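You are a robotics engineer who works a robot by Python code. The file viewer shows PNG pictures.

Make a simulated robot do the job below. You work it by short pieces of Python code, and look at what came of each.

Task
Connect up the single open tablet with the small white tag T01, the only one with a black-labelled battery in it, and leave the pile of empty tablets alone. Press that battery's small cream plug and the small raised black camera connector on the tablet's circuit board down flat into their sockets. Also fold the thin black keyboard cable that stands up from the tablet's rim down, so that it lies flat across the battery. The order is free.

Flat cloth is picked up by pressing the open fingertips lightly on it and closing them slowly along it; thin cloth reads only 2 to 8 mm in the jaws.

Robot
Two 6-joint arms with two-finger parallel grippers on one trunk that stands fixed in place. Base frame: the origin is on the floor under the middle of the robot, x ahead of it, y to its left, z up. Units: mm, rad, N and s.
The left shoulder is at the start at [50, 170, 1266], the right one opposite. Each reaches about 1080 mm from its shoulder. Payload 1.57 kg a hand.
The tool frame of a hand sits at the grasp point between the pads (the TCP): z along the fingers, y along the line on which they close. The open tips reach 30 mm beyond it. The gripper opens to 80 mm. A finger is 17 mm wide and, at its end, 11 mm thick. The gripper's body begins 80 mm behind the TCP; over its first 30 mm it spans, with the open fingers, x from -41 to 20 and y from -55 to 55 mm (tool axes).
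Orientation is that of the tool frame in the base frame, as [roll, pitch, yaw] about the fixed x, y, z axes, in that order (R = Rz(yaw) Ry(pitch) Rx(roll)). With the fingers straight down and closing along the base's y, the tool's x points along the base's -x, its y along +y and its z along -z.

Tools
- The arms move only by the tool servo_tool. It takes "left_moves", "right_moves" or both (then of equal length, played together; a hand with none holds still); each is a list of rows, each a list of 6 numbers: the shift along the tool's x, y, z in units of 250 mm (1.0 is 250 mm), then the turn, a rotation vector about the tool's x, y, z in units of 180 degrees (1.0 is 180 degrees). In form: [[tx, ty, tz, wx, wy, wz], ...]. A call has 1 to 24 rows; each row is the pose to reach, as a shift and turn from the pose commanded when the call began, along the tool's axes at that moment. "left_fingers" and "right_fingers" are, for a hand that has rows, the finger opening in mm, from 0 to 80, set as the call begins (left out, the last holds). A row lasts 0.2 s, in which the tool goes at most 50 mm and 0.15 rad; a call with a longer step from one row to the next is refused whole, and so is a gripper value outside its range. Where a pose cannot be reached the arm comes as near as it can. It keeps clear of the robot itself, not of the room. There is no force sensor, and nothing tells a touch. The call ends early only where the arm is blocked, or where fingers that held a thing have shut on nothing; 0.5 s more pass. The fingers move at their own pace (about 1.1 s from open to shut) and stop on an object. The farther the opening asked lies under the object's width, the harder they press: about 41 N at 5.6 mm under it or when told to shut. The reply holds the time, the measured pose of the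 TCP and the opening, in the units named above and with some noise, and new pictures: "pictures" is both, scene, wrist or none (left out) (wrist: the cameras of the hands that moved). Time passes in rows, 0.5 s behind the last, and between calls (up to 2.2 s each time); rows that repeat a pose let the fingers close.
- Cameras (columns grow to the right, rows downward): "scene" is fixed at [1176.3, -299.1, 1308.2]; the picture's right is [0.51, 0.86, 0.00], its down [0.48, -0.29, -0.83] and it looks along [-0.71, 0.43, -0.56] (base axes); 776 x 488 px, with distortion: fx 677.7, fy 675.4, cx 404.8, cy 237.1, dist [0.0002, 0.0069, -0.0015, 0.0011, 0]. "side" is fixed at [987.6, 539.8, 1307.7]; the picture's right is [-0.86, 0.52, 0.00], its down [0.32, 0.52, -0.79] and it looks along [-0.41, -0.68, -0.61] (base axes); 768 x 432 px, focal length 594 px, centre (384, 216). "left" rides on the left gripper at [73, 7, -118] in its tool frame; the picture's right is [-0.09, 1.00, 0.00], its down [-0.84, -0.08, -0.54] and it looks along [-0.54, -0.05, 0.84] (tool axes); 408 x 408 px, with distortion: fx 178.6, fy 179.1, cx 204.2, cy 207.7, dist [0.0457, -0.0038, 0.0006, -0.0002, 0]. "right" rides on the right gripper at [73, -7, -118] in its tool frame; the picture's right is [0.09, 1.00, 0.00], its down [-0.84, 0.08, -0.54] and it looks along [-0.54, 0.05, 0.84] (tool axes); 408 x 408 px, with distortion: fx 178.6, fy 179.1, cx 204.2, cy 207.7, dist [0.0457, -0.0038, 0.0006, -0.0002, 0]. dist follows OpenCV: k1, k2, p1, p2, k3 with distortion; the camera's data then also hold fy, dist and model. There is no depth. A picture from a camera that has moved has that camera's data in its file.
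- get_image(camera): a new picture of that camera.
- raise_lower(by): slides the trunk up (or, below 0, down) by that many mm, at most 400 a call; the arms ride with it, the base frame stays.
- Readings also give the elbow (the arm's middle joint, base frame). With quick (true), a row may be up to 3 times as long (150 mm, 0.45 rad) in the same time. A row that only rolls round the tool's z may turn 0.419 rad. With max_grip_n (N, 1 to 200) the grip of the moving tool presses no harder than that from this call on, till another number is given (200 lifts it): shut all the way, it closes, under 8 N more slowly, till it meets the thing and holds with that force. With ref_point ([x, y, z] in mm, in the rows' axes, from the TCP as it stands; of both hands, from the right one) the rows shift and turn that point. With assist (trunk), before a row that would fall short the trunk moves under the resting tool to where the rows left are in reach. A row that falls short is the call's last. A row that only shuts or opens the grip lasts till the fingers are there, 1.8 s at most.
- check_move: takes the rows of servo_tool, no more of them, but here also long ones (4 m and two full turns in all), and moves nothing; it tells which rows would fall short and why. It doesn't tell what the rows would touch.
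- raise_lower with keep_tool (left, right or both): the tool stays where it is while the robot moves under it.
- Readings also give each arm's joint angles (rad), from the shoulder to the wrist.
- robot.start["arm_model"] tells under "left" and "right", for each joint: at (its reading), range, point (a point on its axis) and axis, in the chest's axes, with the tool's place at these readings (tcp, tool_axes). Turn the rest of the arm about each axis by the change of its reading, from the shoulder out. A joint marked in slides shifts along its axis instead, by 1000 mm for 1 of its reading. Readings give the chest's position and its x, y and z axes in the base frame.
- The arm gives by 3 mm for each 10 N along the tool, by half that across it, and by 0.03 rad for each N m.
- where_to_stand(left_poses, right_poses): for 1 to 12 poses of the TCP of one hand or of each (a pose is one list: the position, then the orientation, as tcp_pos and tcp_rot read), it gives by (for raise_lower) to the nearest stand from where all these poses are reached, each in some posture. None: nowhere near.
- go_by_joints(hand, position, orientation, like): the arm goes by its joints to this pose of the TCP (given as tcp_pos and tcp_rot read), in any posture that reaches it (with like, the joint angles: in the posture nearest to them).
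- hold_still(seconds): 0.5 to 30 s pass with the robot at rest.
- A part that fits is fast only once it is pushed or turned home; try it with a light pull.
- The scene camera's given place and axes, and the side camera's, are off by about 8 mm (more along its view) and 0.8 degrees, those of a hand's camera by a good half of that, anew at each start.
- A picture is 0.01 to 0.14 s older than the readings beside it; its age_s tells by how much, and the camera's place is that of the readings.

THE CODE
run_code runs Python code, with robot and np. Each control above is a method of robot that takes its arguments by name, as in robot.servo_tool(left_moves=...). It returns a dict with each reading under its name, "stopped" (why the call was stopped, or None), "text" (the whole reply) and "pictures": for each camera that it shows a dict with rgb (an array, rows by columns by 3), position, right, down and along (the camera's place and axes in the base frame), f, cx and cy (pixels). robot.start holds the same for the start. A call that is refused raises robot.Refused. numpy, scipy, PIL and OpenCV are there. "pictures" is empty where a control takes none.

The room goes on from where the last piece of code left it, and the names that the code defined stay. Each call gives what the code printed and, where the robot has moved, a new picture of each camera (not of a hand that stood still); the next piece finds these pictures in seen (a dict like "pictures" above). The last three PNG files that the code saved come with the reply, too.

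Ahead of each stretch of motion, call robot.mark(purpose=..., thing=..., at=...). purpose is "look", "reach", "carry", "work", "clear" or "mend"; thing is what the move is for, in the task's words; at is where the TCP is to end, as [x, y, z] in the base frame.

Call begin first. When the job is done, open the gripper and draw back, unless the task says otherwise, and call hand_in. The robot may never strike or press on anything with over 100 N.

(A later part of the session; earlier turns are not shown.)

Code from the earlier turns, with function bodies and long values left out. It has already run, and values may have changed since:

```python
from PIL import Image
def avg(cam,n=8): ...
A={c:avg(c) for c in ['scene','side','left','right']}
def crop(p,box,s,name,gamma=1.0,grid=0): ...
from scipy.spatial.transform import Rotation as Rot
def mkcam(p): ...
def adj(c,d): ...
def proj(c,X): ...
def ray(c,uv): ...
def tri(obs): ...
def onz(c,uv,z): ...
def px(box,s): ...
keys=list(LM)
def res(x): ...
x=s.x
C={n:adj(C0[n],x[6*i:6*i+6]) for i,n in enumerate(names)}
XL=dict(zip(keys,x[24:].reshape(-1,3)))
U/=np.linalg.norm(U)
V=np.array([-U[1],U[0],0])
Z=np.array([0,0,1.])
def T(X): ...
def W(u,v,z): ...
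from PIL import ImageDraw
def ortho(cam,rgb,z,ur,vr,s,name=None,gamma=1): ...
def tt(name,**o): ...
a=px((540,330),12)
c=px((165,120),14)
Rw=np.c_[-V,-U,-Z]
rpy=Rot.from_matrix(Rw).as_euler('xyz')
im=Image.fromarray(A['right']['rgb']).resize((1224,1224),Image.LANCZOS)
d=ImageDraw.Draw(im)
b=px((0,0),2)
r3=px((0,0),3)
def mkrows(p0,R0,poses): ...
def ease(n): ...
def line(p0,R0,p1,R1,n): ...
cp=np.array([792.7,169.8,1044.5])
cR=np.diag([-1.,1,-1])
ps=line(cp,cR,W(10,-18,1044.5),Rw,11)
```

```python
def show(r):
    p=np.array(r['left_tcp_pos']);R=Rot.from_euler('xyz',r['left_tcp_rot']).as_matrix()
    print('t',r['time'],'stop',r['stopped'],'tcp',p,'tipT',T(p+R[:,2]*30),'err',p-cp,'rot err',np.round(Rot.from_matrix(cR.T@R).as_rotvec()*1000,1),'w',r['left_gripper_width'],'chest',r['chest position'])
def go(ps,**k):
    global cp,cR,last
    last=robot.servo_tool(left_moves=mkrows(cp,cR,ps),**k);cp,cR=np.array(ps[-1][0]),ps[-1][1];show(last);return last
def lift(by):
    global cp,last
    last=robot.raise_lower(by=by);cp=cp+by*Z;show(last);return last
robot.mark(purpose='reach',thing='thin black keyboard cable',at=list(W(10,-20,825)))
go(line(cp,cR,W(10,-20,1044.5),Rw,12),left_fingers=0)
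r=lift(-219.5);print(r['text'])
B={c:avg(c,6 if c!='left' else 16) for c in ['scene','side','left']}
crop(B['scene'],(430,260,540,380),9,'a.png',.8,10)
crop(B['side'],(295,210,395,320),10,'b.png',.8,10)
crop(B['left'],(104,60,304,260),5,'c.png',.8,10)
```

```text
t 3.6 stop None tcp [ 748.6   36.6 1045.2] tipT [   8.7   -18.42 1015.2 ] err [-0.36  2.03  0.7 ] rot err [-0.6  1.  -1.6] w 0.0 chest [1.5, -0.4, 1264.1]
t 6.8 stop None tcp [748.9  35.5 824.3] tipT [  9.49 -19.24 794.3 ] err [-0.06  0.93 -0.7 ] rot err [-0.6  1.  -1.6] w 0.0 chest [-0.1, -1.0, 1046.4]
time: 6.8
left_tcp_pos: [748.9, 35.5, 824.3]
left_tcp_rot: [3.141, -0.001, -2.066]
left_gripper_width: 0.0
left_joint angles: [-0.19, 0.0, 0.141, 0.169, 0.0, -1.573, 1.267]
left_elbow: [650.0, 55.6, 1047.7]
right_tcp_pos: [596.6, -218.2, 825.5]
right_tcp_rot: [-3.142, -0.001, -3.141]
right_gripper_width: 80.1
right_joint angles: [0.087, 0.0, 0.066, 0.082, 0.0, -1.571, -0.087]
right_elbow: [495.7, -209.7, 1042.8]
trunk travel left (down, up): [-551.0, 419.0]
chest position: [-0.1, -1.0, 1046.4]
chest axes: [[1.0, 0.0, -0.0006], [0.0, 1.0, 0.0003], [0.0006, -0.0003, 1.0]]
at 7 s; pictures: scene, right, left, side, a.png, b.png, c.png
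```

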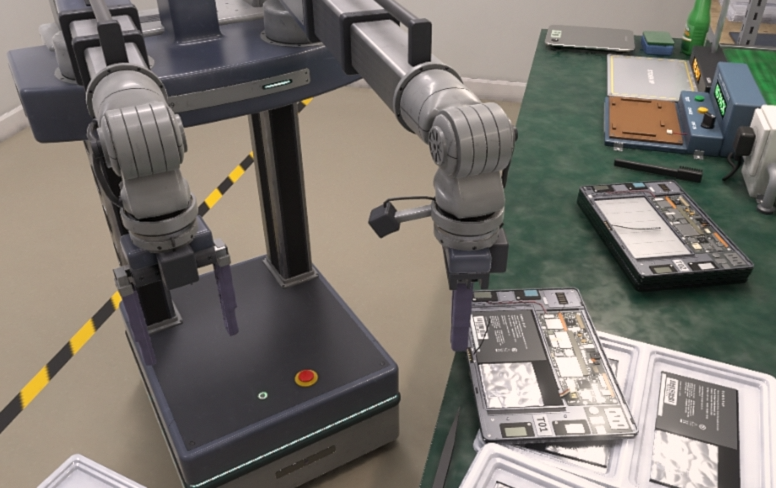

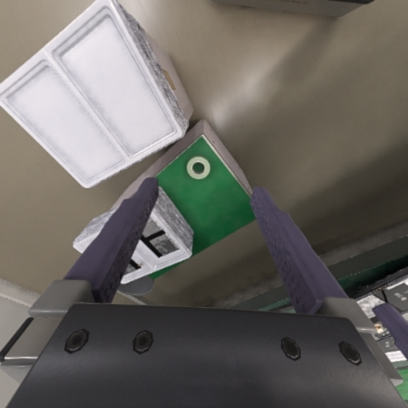

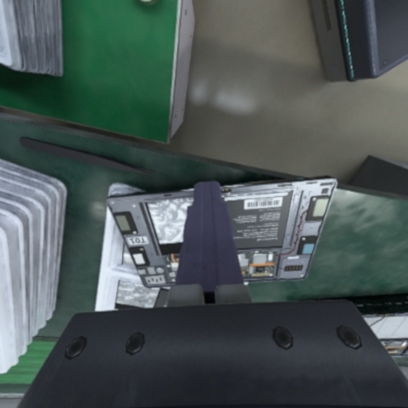

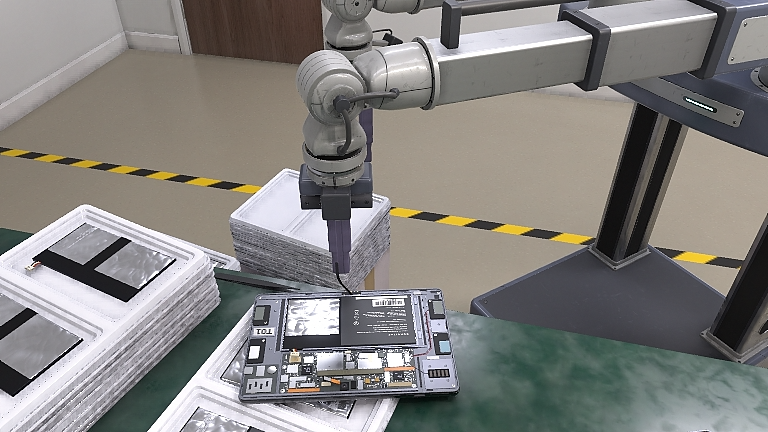

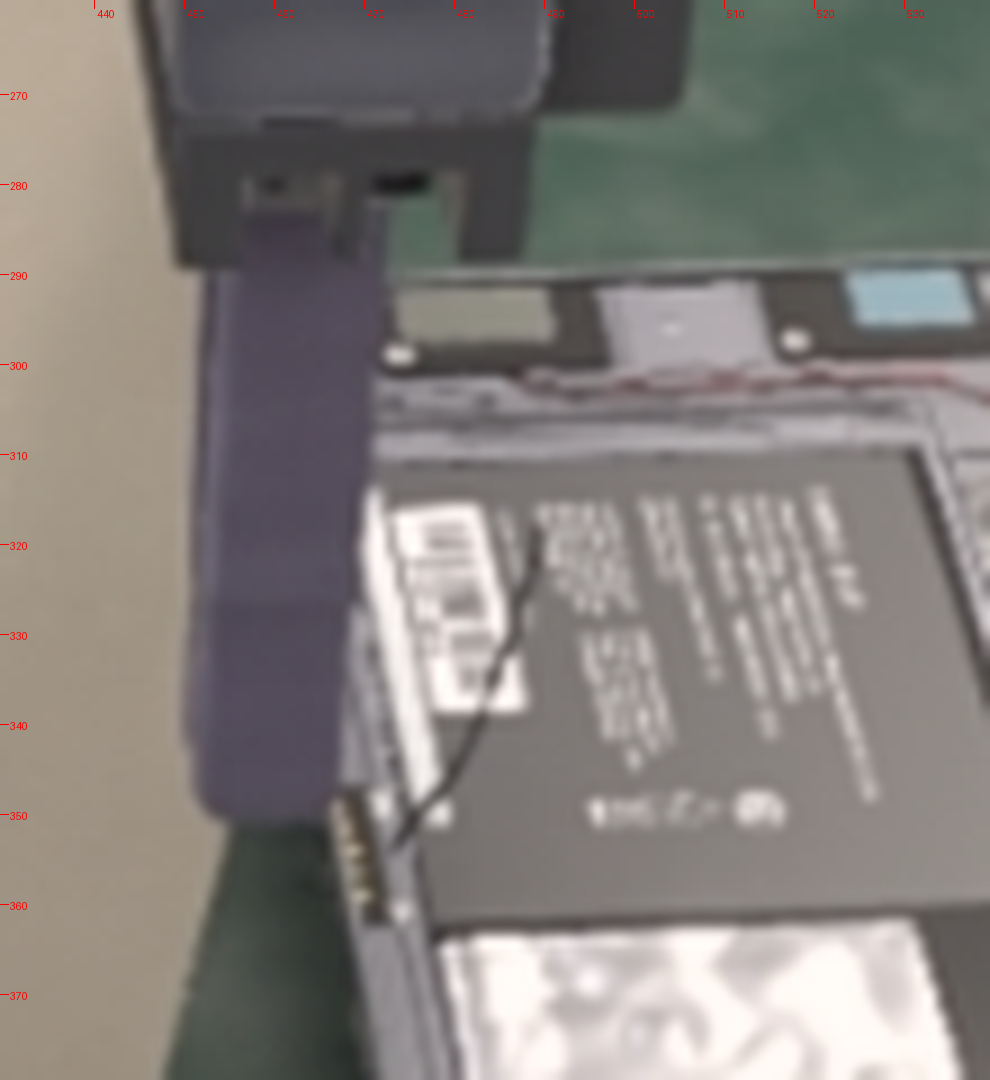

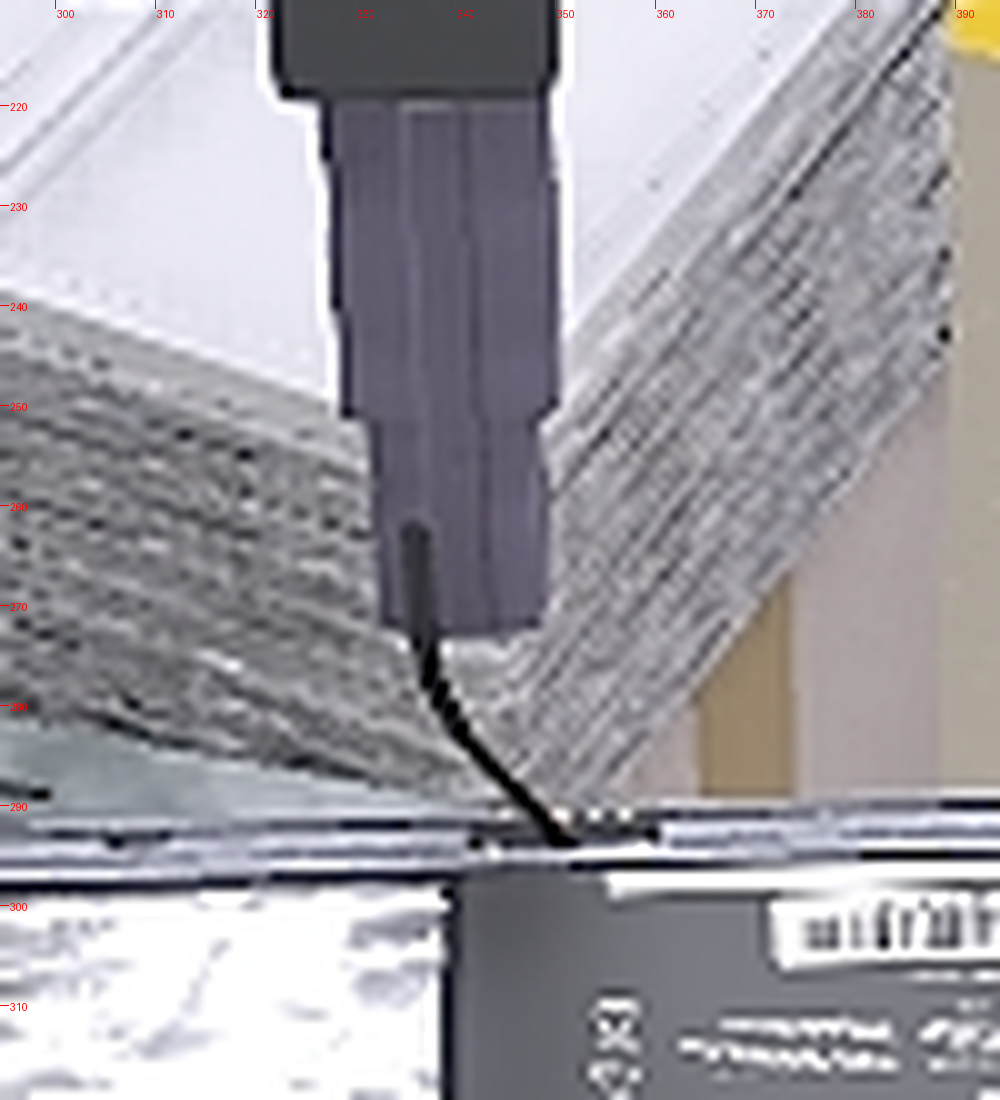

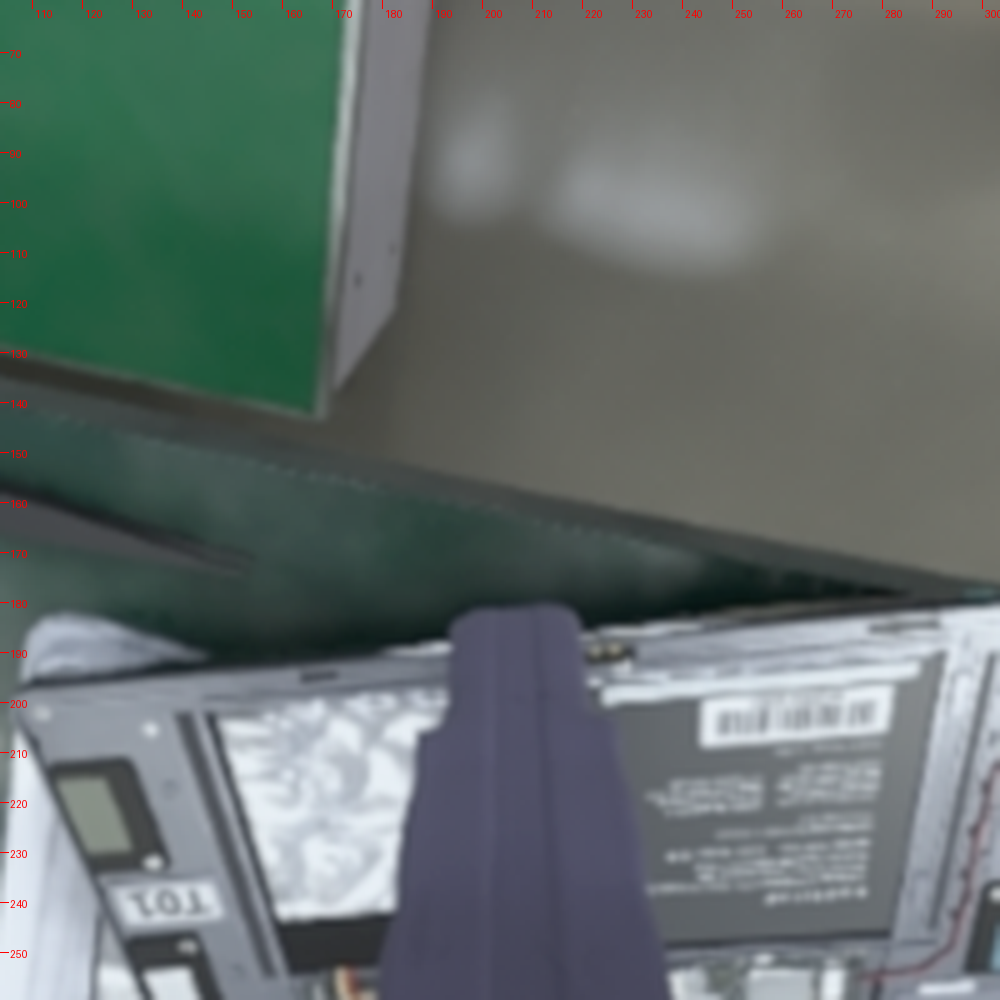

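```python
def tipbox(p,R,hx=8.5,hy=10.5):
    return np.array([p+R@np.array([sx*hx,sy*hy,30]) for sx,sy in [(1,1),(1,-1),(-1,-1),(-1,1),(1,1)]])
def over(pic,cam,box,s,name,polys=(),pts=(),gamma=.8):
    im=crop(pic,box,s,name,gamma,10);d=ImageDraw.Draw(im)
    for P_ in polys:
        q=(proj(cam,P_)-box[:2]+.5)*s;d.line([tuple(x) for x in q],fill=(0,255,0))
    for X in pts:
        q=(proj(cam,X)-box[:2]+.5)*s;d.ellipse([q[0]-2,q[1]-2,q[0]+2,q[1]+2],fill=(255,0,0))
    im.save(name)
dl=x[12:18]
over(B['scene'],C['scene'],(440,325,490,365),18,'a.png',[tipbox(cp,cR)])
over(B['side'],C['side'],(315,250,365,300),18,'b.png',[tipbox(cp,cR)])
over(B['left'],adj(mkcam(B['left']),dl),(95,160,345,300),6,'c.png',[tipbox(cp,cR)],[XL[k] for k in keys[:12]])
```

```text
at 7 s; pictures: a.png, b.png, c.png
```

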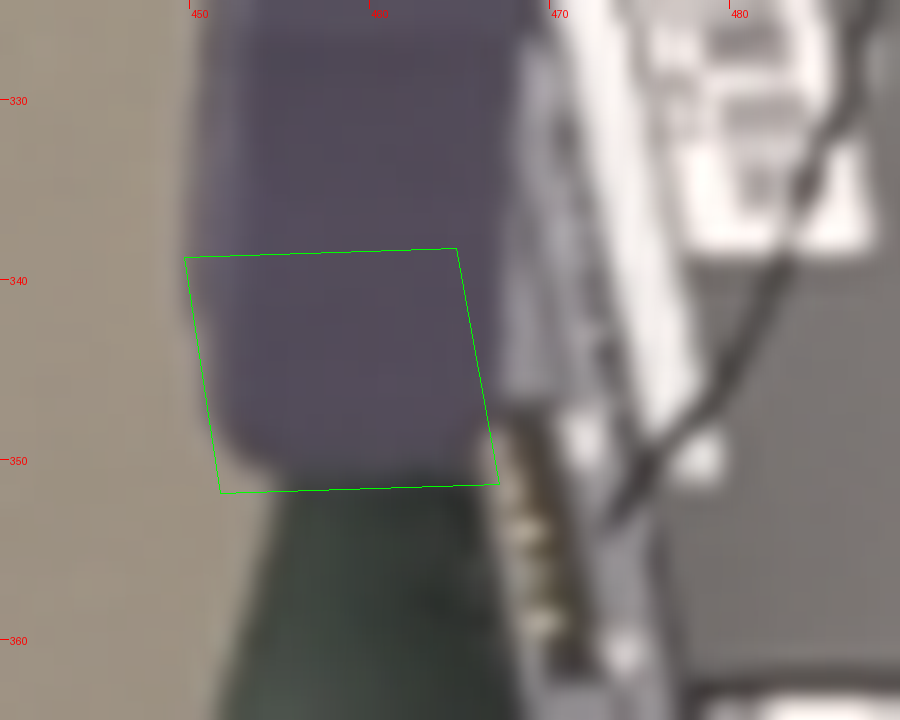

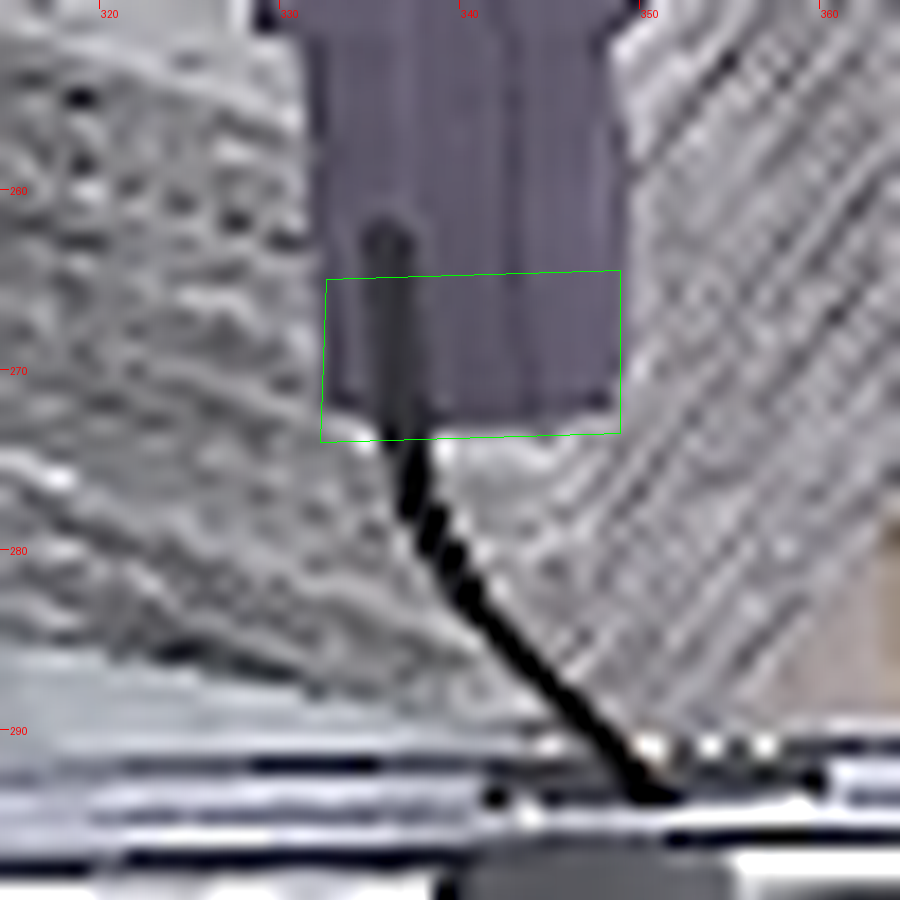

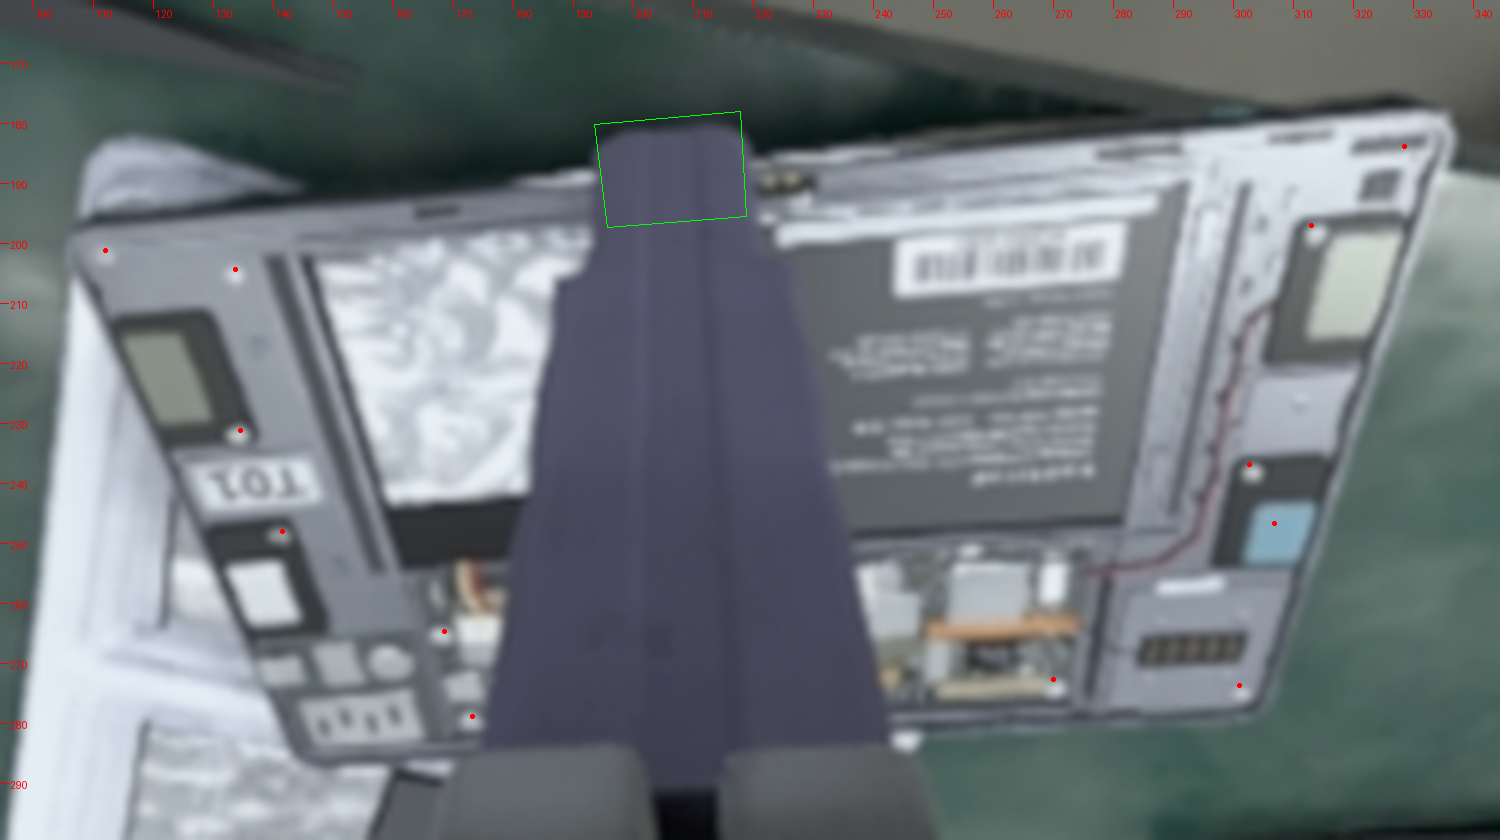

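```python
robot.mark(purpose='work',thing='thin black keyboard cable',at=list(W(11,46,825)))
go(line(cp,cR,W(11,46,825),Rw,10))
def look():
    global B
    B={c:avg(c,4 if c!='left' else 16) for c in ['scene','side','left']}
look()
over(B['scene'],C['scene'],(450,300,580,400),8,'a.png',[tipbox(cp,cR)])
over(B['side'],C['side'],(295,270,395,360),10,'b.png',[tipbox(cp,cR)])
crop(B['left'],(150,90,270,210),8,'c.png',.8,10)
```

```text
t 9.1 stop None tcp [781.4  92.2 826.1] tipT [ 11.03  46.09 796.1 ] err [0.1  0.08 1.1 ] rot err [-0.6  1.  -1.6] w 0.0 chest [0.0, -0.9, 1046.3]
at 9 s; pictures: scene, left, side, a.png, b.png, c.png
```

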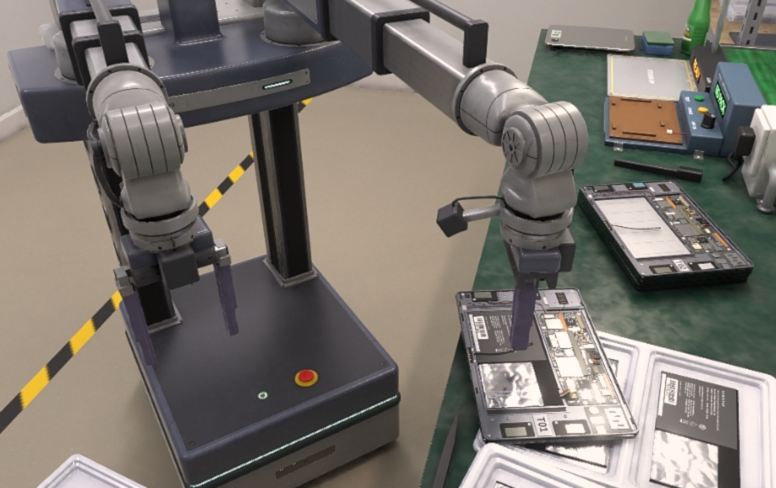

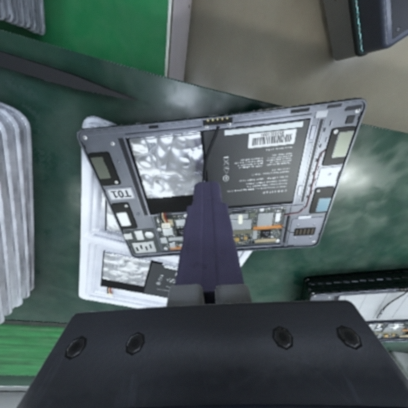

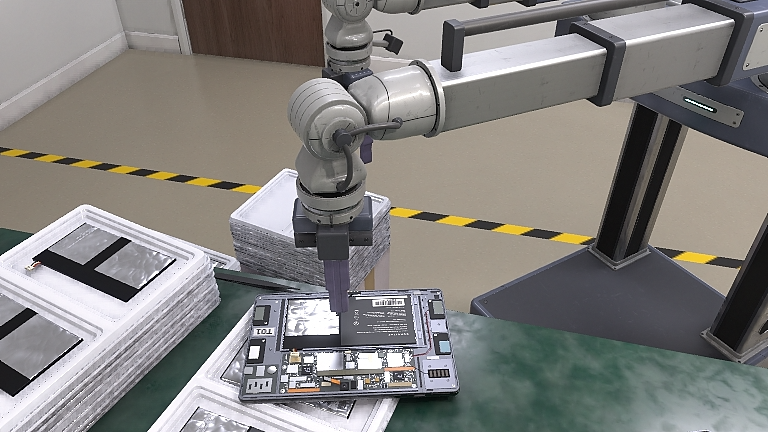

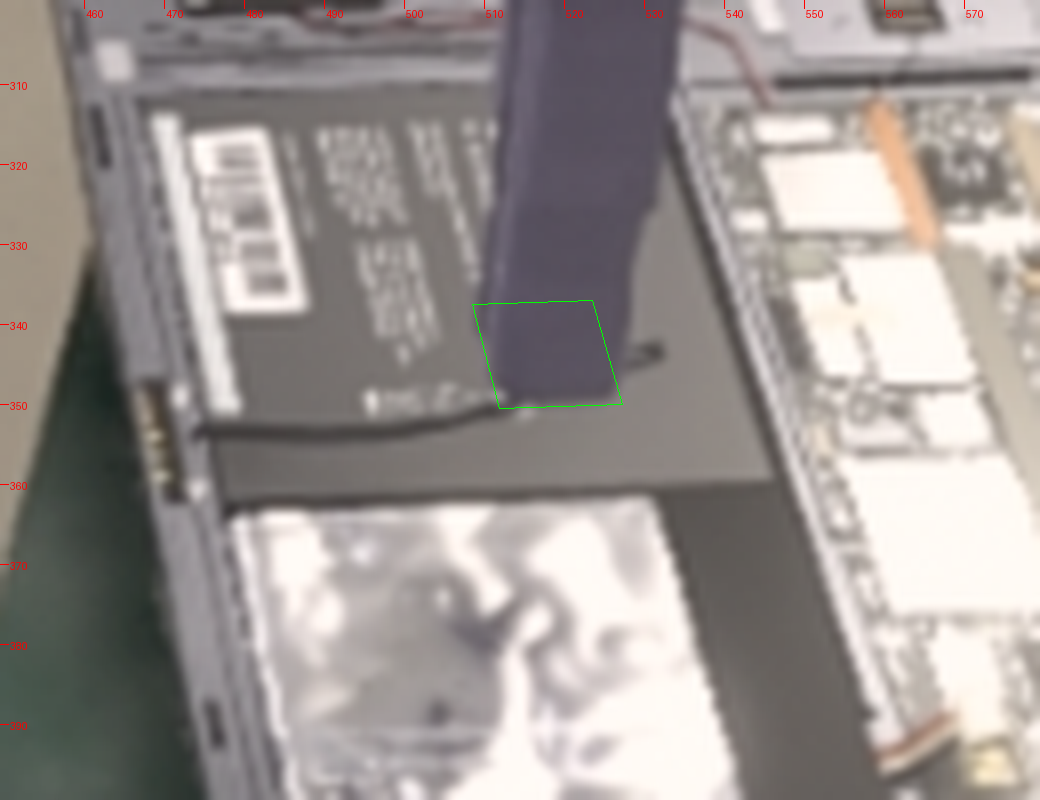

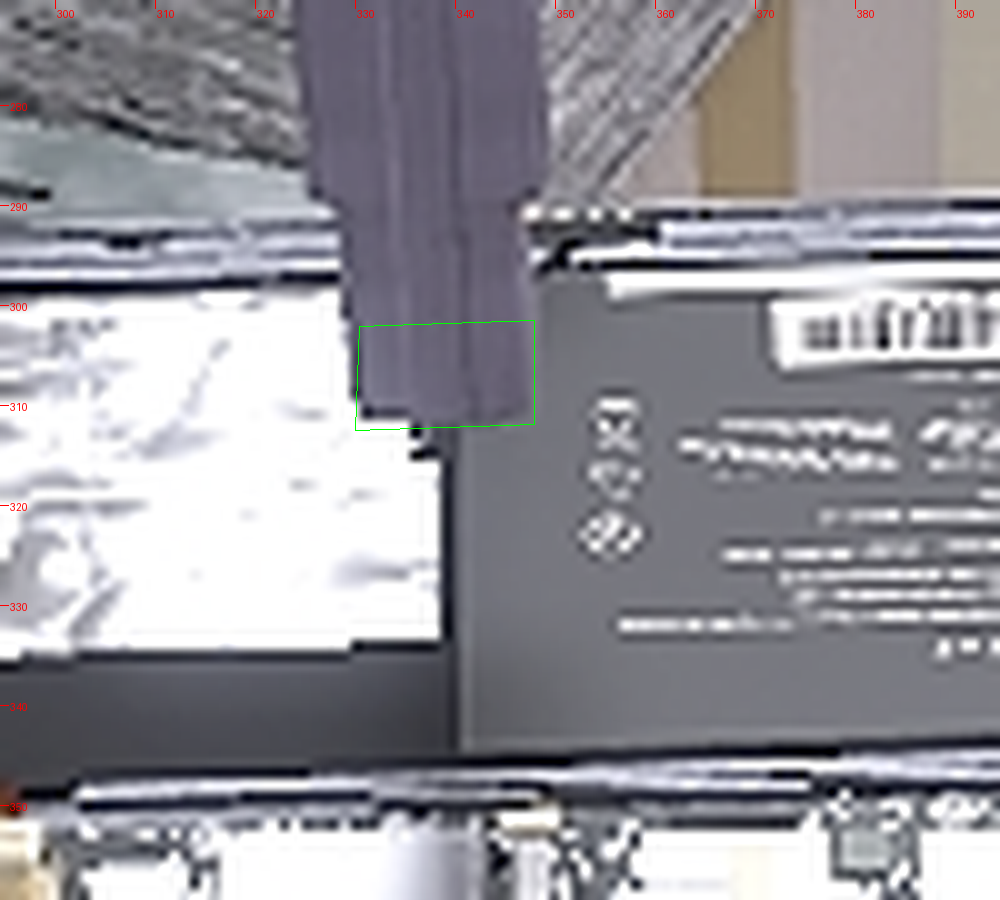

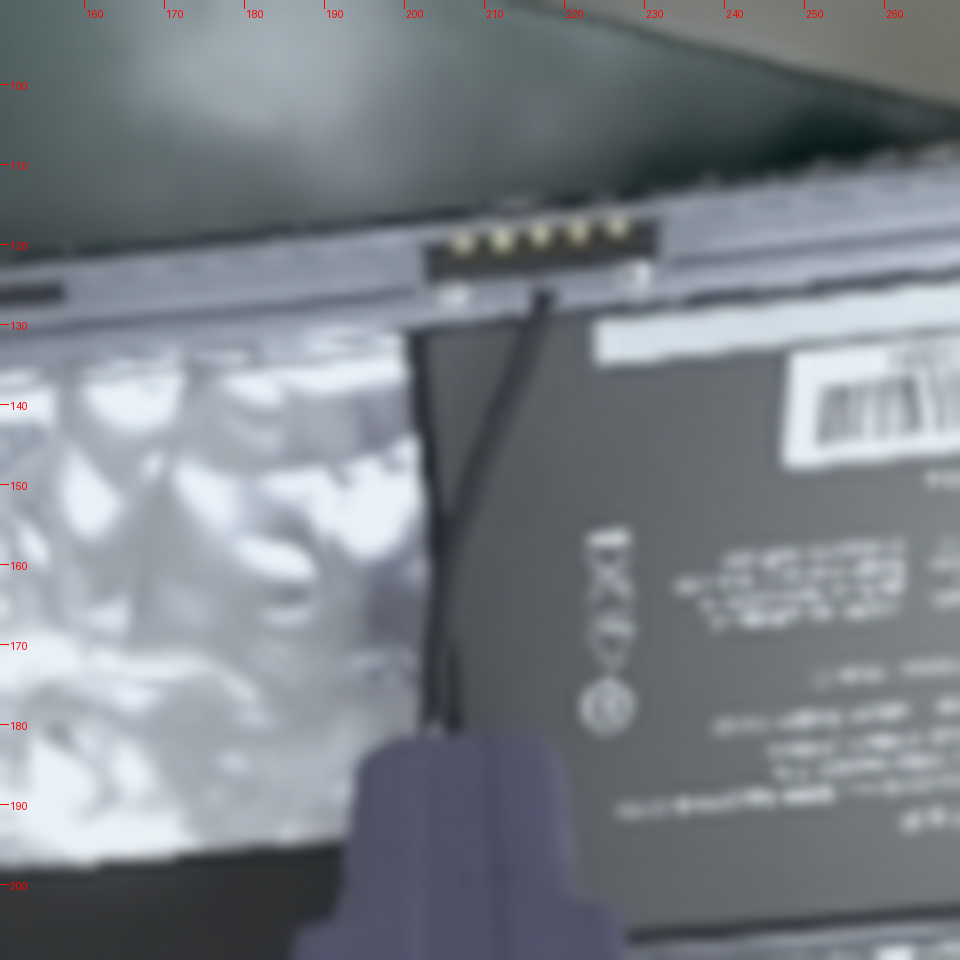

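```python
B1=B;cp1=cp.copy()
robot.mark(purpose='work',thing='thin black keyboard cable',at=list(W(11,46,798)))
r=lift(-27);print(r['left_joint angles'],r['right_tcp_pos'])
look()
over(B['scene'],C['scene'],(450,300,580,400),8,'a.png',[tipbox(cp,cR)])
over(B['side'],C['side'],(295,270,395,360),10,'b.png',[tipbox(cp,cR)])
crop(B['left'],(150,90,270,210),8,'c.png',.8,10)
```

```text
t 10.3 stop the arm was blocked; the commanded pose is now the measured one tcp [781.   92.9 800.3] tipT [ 10.35  46.52 770.3 ] err [-0.3   0.78  2.3 ] rot err [-0.6  1.  -1.6] w 0.0 chest [0.3, 0.7, 1019.1]
[-0.105, 0.0, 0.155, 0.182, 0.0, -1.573, 1.182] [594.3, -216.2, 799.9]
at 10 s; pictures: scene, right, left, side, a.png, b.png, c.png
```

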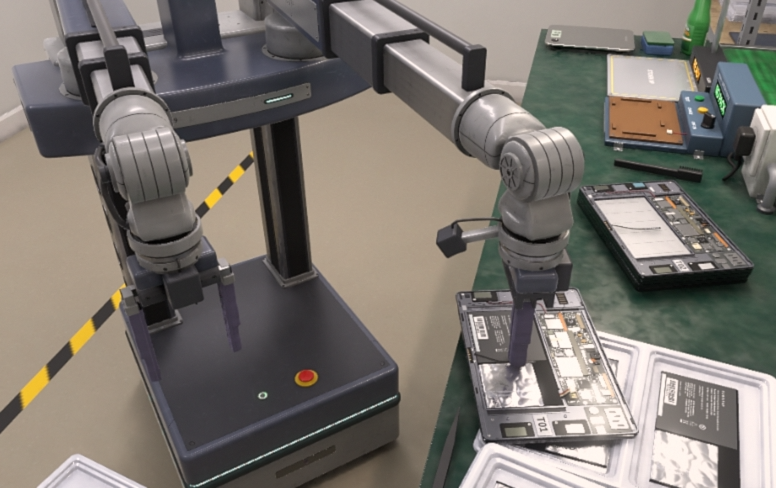

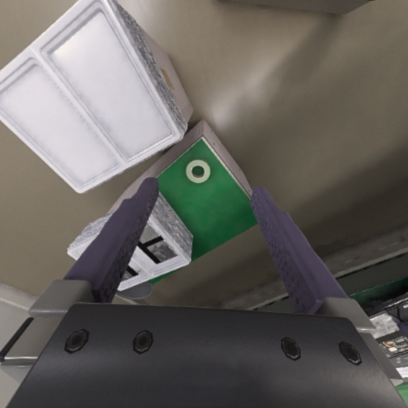

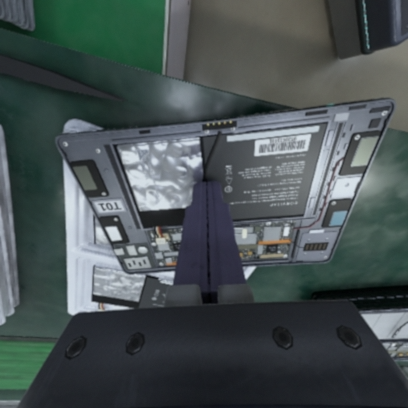

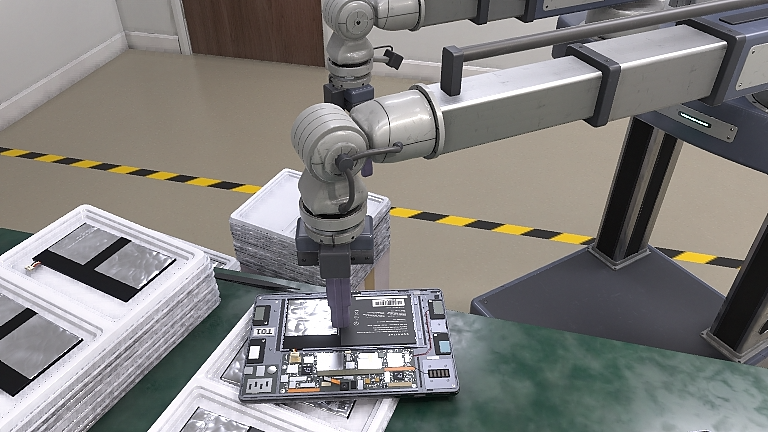

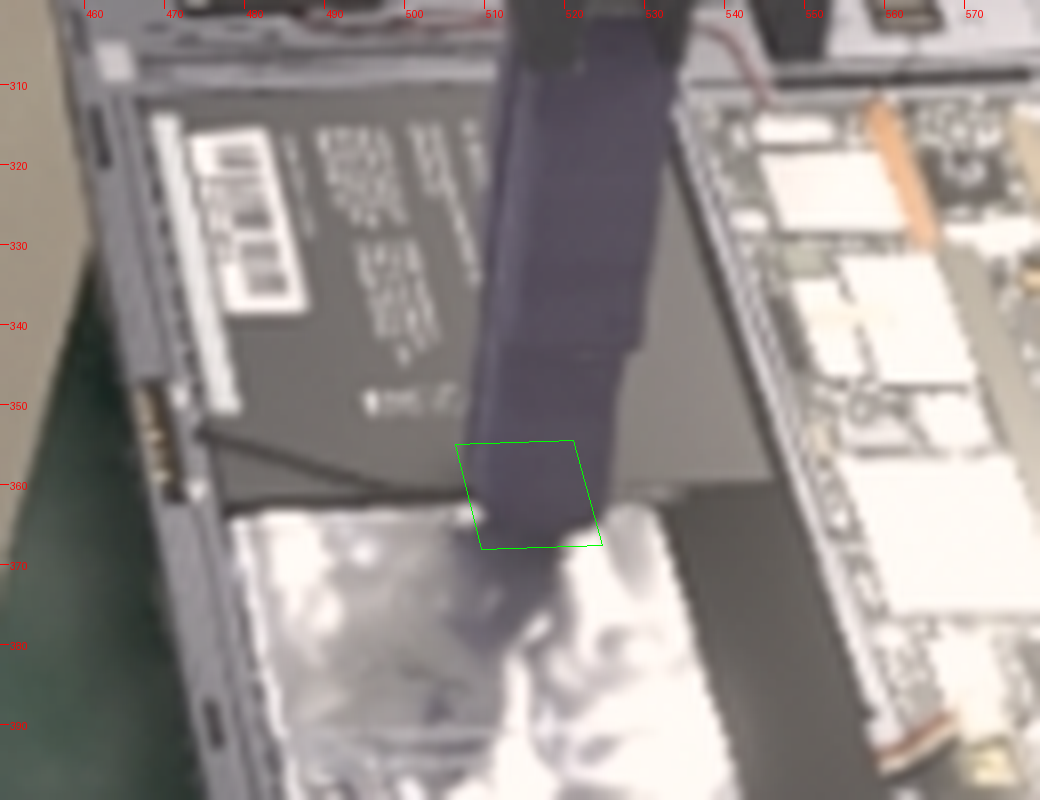

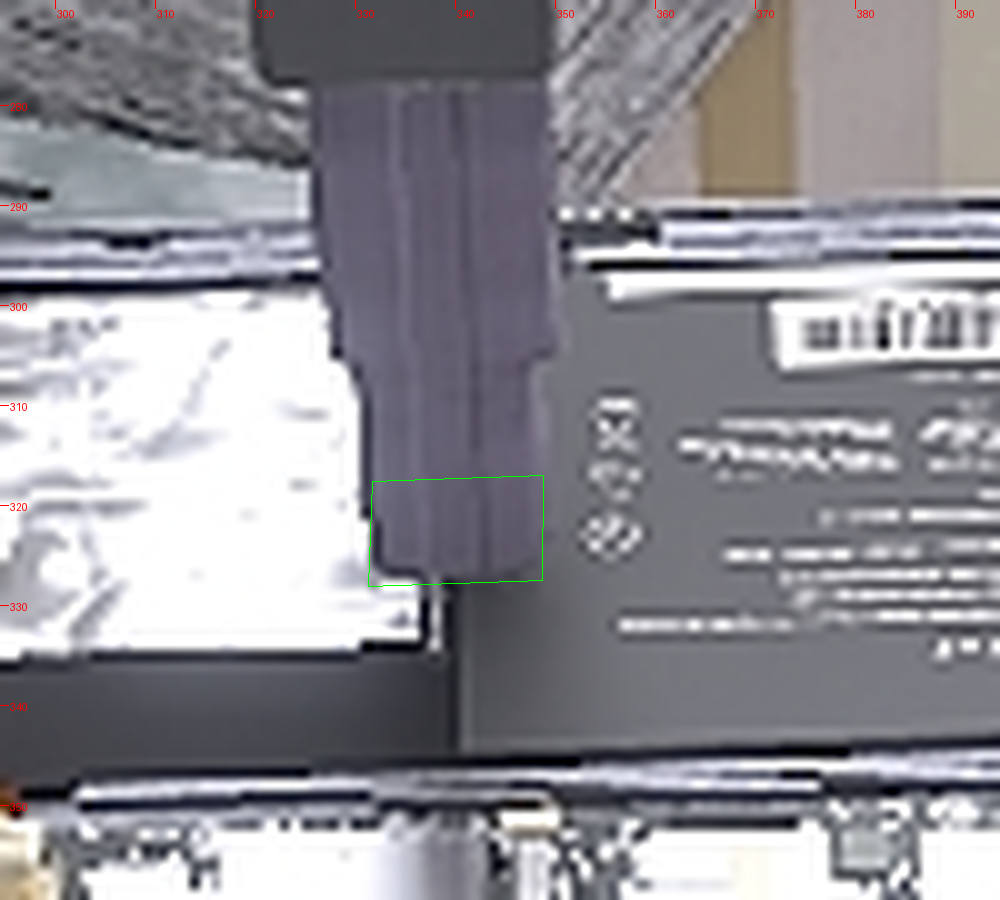

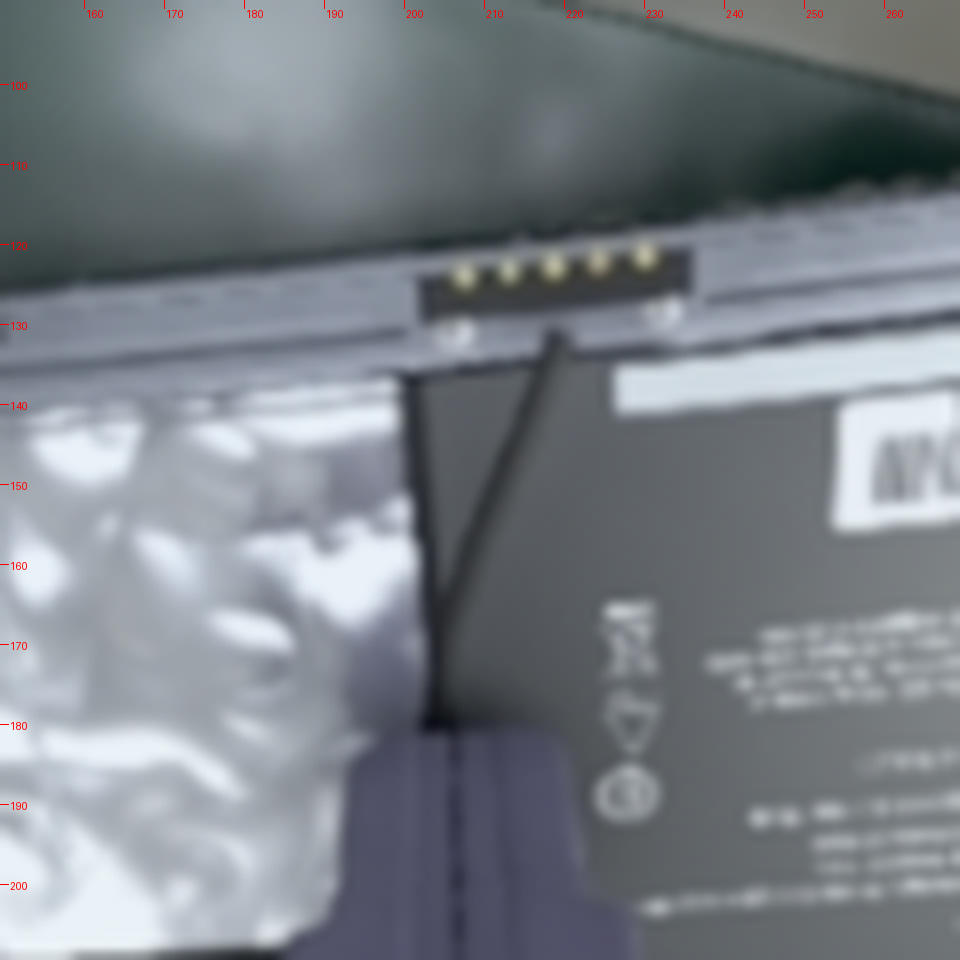

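```python
print(r['text'])
B2=B;cp[2]=799.3
robot.mark(purpose='clear',thing='thin black keyboard cable',at=list(W(11,46,817)))
r=lift(18);print(r['trunk travel left (down, up)'],r['right_tcp_pos'])
look()
over(B['scene'],C['scene'],(450,300,580,400),8,'a.png',[tipbox(cp,cR)])
over(B['side'],C['side'],(295,270,395,360),10,'b.png',[tipbox(cp,cR)])
crop(B['left'],(150,90,270,210),8,'c.png',.8,10)
```

```text
time: 10.3
left_tcp_pos: [781.0, 92.9, 800.3]
left_tcp_rot: [3.141, -0.001, -2.066]
left_gripper_width: 0.0
left_joint angles: [-0.105, 0.0, 0.155, 0.182, 0.0, -1.573, 1.182]
left_elbow: [683.0, 104.5, 1018.5]
right_tcp_pos: [594.3, -216.2, 799.9]
right_tcp_rot: [-3.142, 0.001, -3.139]
right_gripper_width: 80.1
right_joint angles: [0.086, 0.0, 0.066, 0.082, 0.0, -1.571, -0.087]
right_elbow: [498.0, -209.1, 1018.8]
trunk travel left (down, up): [-525.0, 445.0]
chest position: [0.3, 0.7, 1019.1]
chest axes: [[1.0, 0.0, 0.0001], [0.0, 1.0, 0.0002], [-0.0001, -0.0002, 1.0]]
stopped: the arm was blocked; the commanded pose is now the measured one
t 11.1 stop None tcp [781.7  95.1 818. ] tipT [  9.91  48.79 788.  ] err [0.4  2.98 0.7 ] rot err [-0.6  1.  -1.6] w 0.0 chest [0.8, 0.4, 1037.8]
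[-543.0, 427.0] [595.1, -217.0, 818.5]
at 11 s; pictures: scene, right, left, side, a.png, b.png, c.png
```

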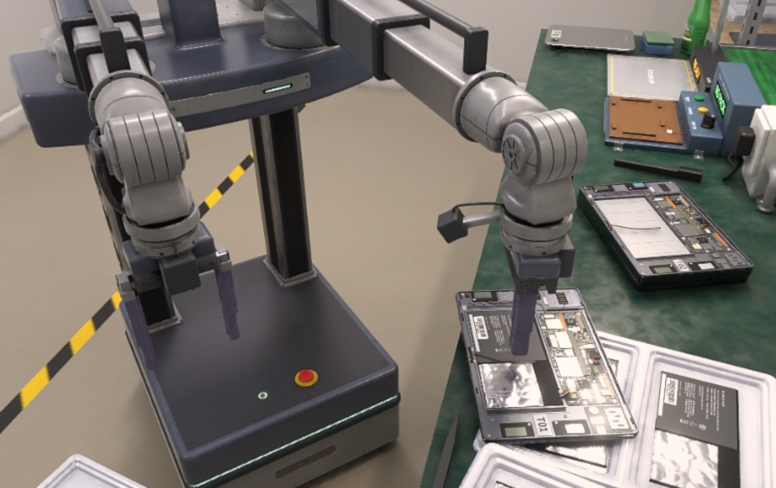

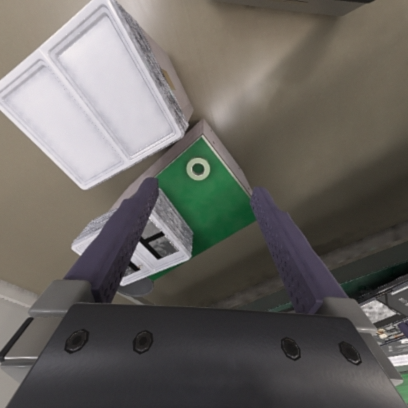

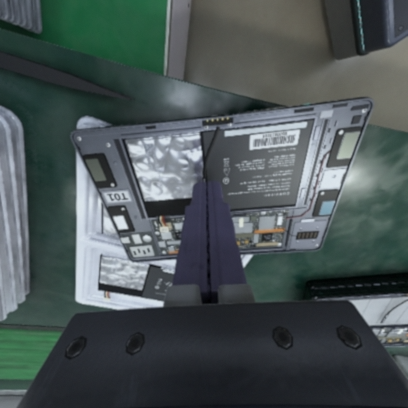

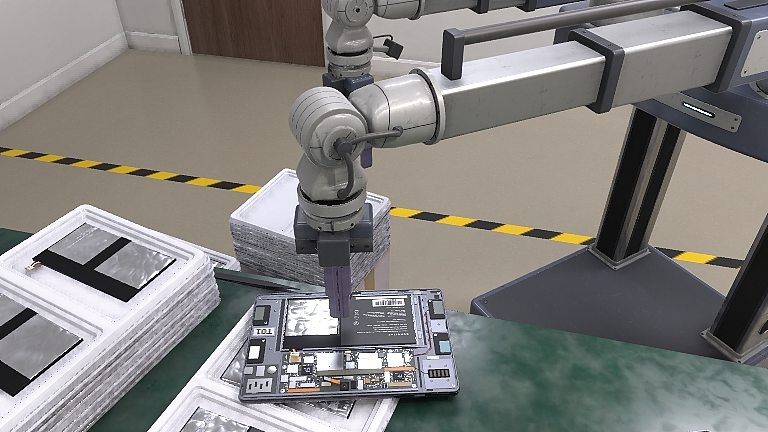

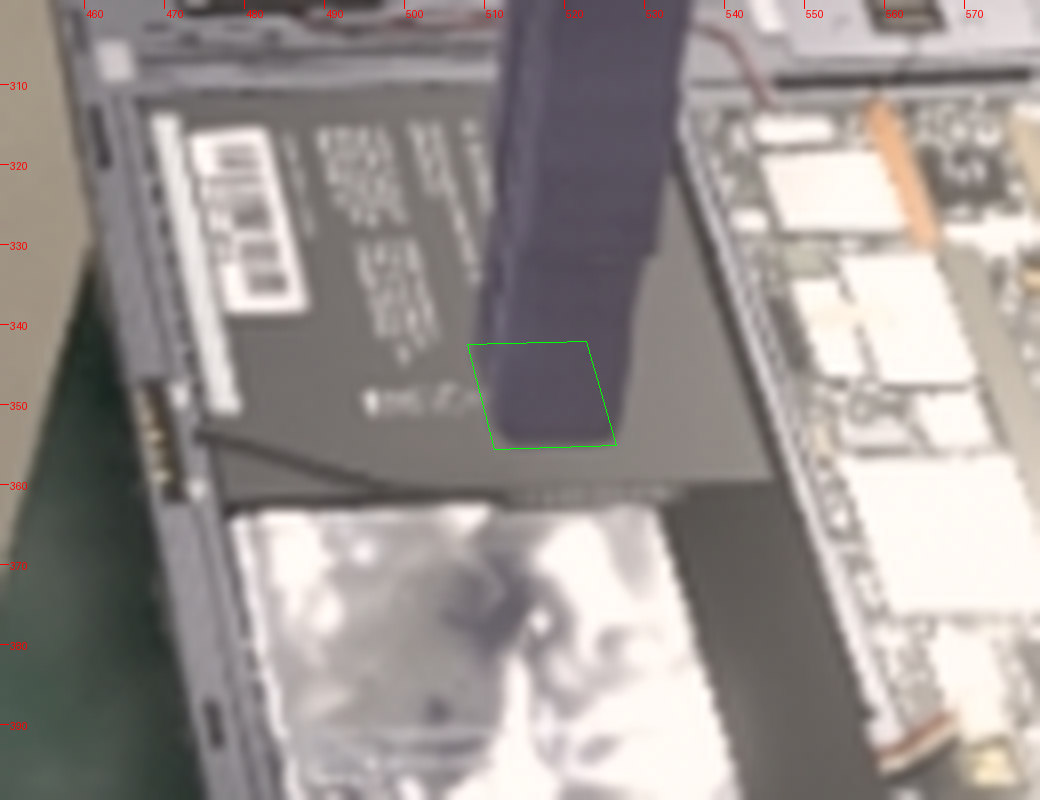

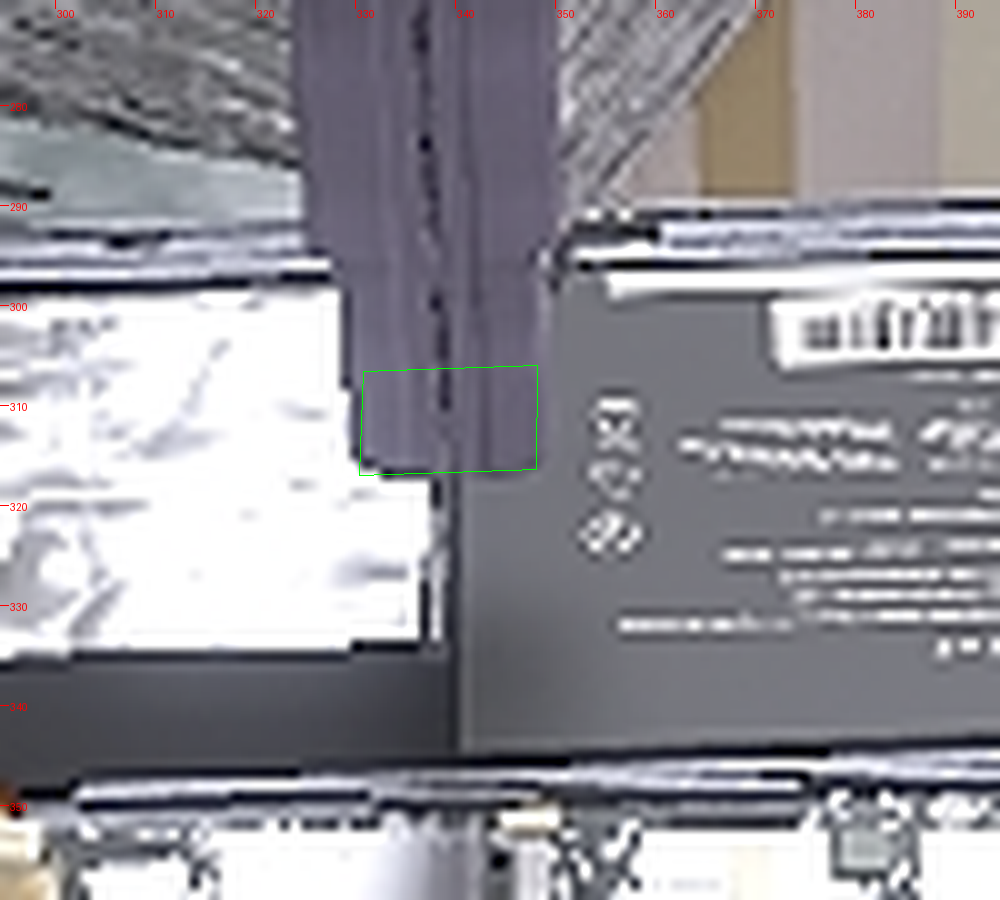

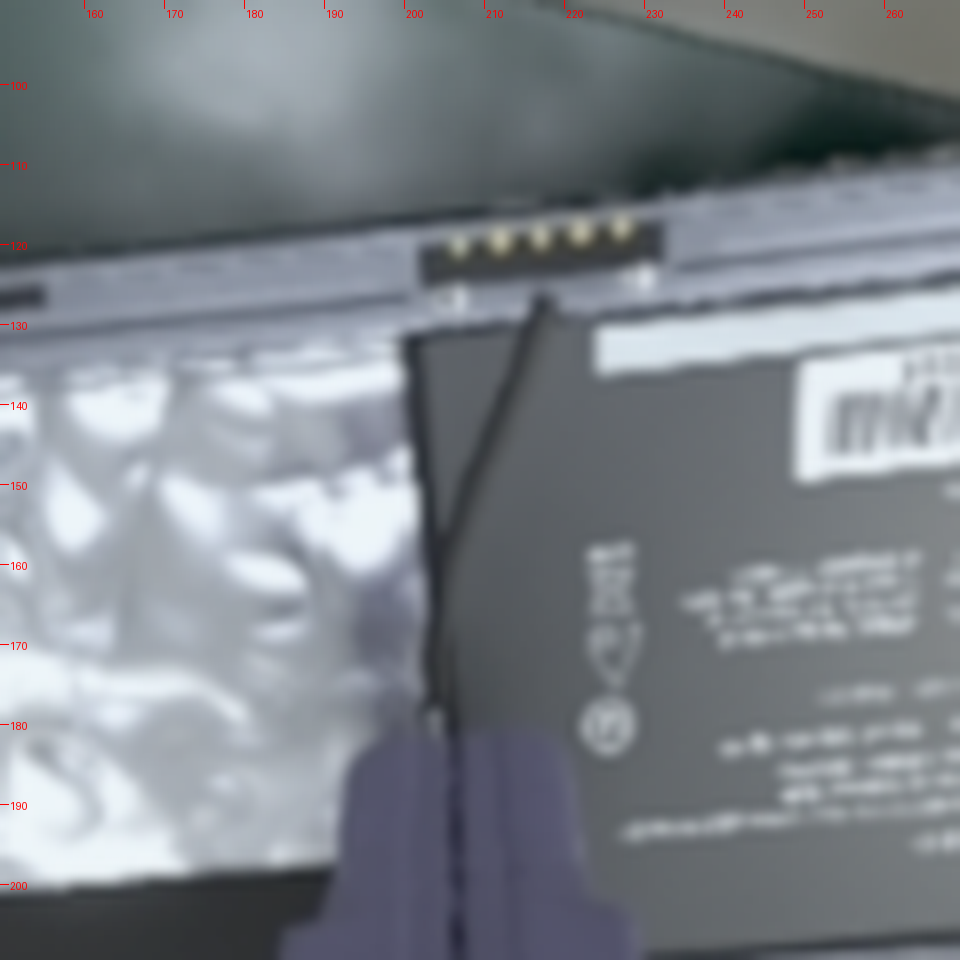

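```python
B3=B
tt('cable tip',scene=px((450,300),8)(682,493),side=px((295,270),10)(434,648))
tt('cable tip mid-fold',scene=px((450,300),8)(665,351),side=px((295,270),10)(428,460))
for z in [768,769,770,771,772]: print(z,T(onz(C['scene'],px((450,300),8)(682,493),z)),T(onz(C['side'],px((295,270),10)(434,648),z)))
ims=[crop(Q['scene'],(500,350,550,372),20,'a.png',.7,10) for Q in (A,B2,B3)]
Image.fromarray(np.vstack([np.array(i) for i in ims])).save('a.png')
ims=[crop(Q['side'],(326,315,350,345),20,'b.png',.7,10) for Q in (A,B2,B3)]
Image.fromarray(np.hstack([np.array(i) for i in ims])).save('b.png')
crop(B3['left'],(130,195,190,255),16,'c.png',1,10)
```

```text
cable tip [793.51 109.32 770.27] [ 13.53  66.94 770.27] [array([-0.23, -0.27]), array([-0.21,  0.26])]
cable tip mid-fold [790.52 105.04 797.02] [ 12.95  61.76 797.02] [array([-0.17, -0.2 ]), array([-0.16,  0.19])]
768 [ 11.7   67.84 768.  ] [ 13.44  64.56 768.  ]
769 [ 12.7   67.52 769.  ] [ 13.37  65.44 769.  ]
770 [ 13.7  67.2 770. ] [ 13.31  66.32 770.  ]
771 [ 14.7   66.87 771.  ] [ 13.24  67.2  771.  ]
772 [ 15.7   66.55 772.  ] [ 13.18  68.08 772.  ]
at 11 s; pictures: a.png, b.png, c.png
```

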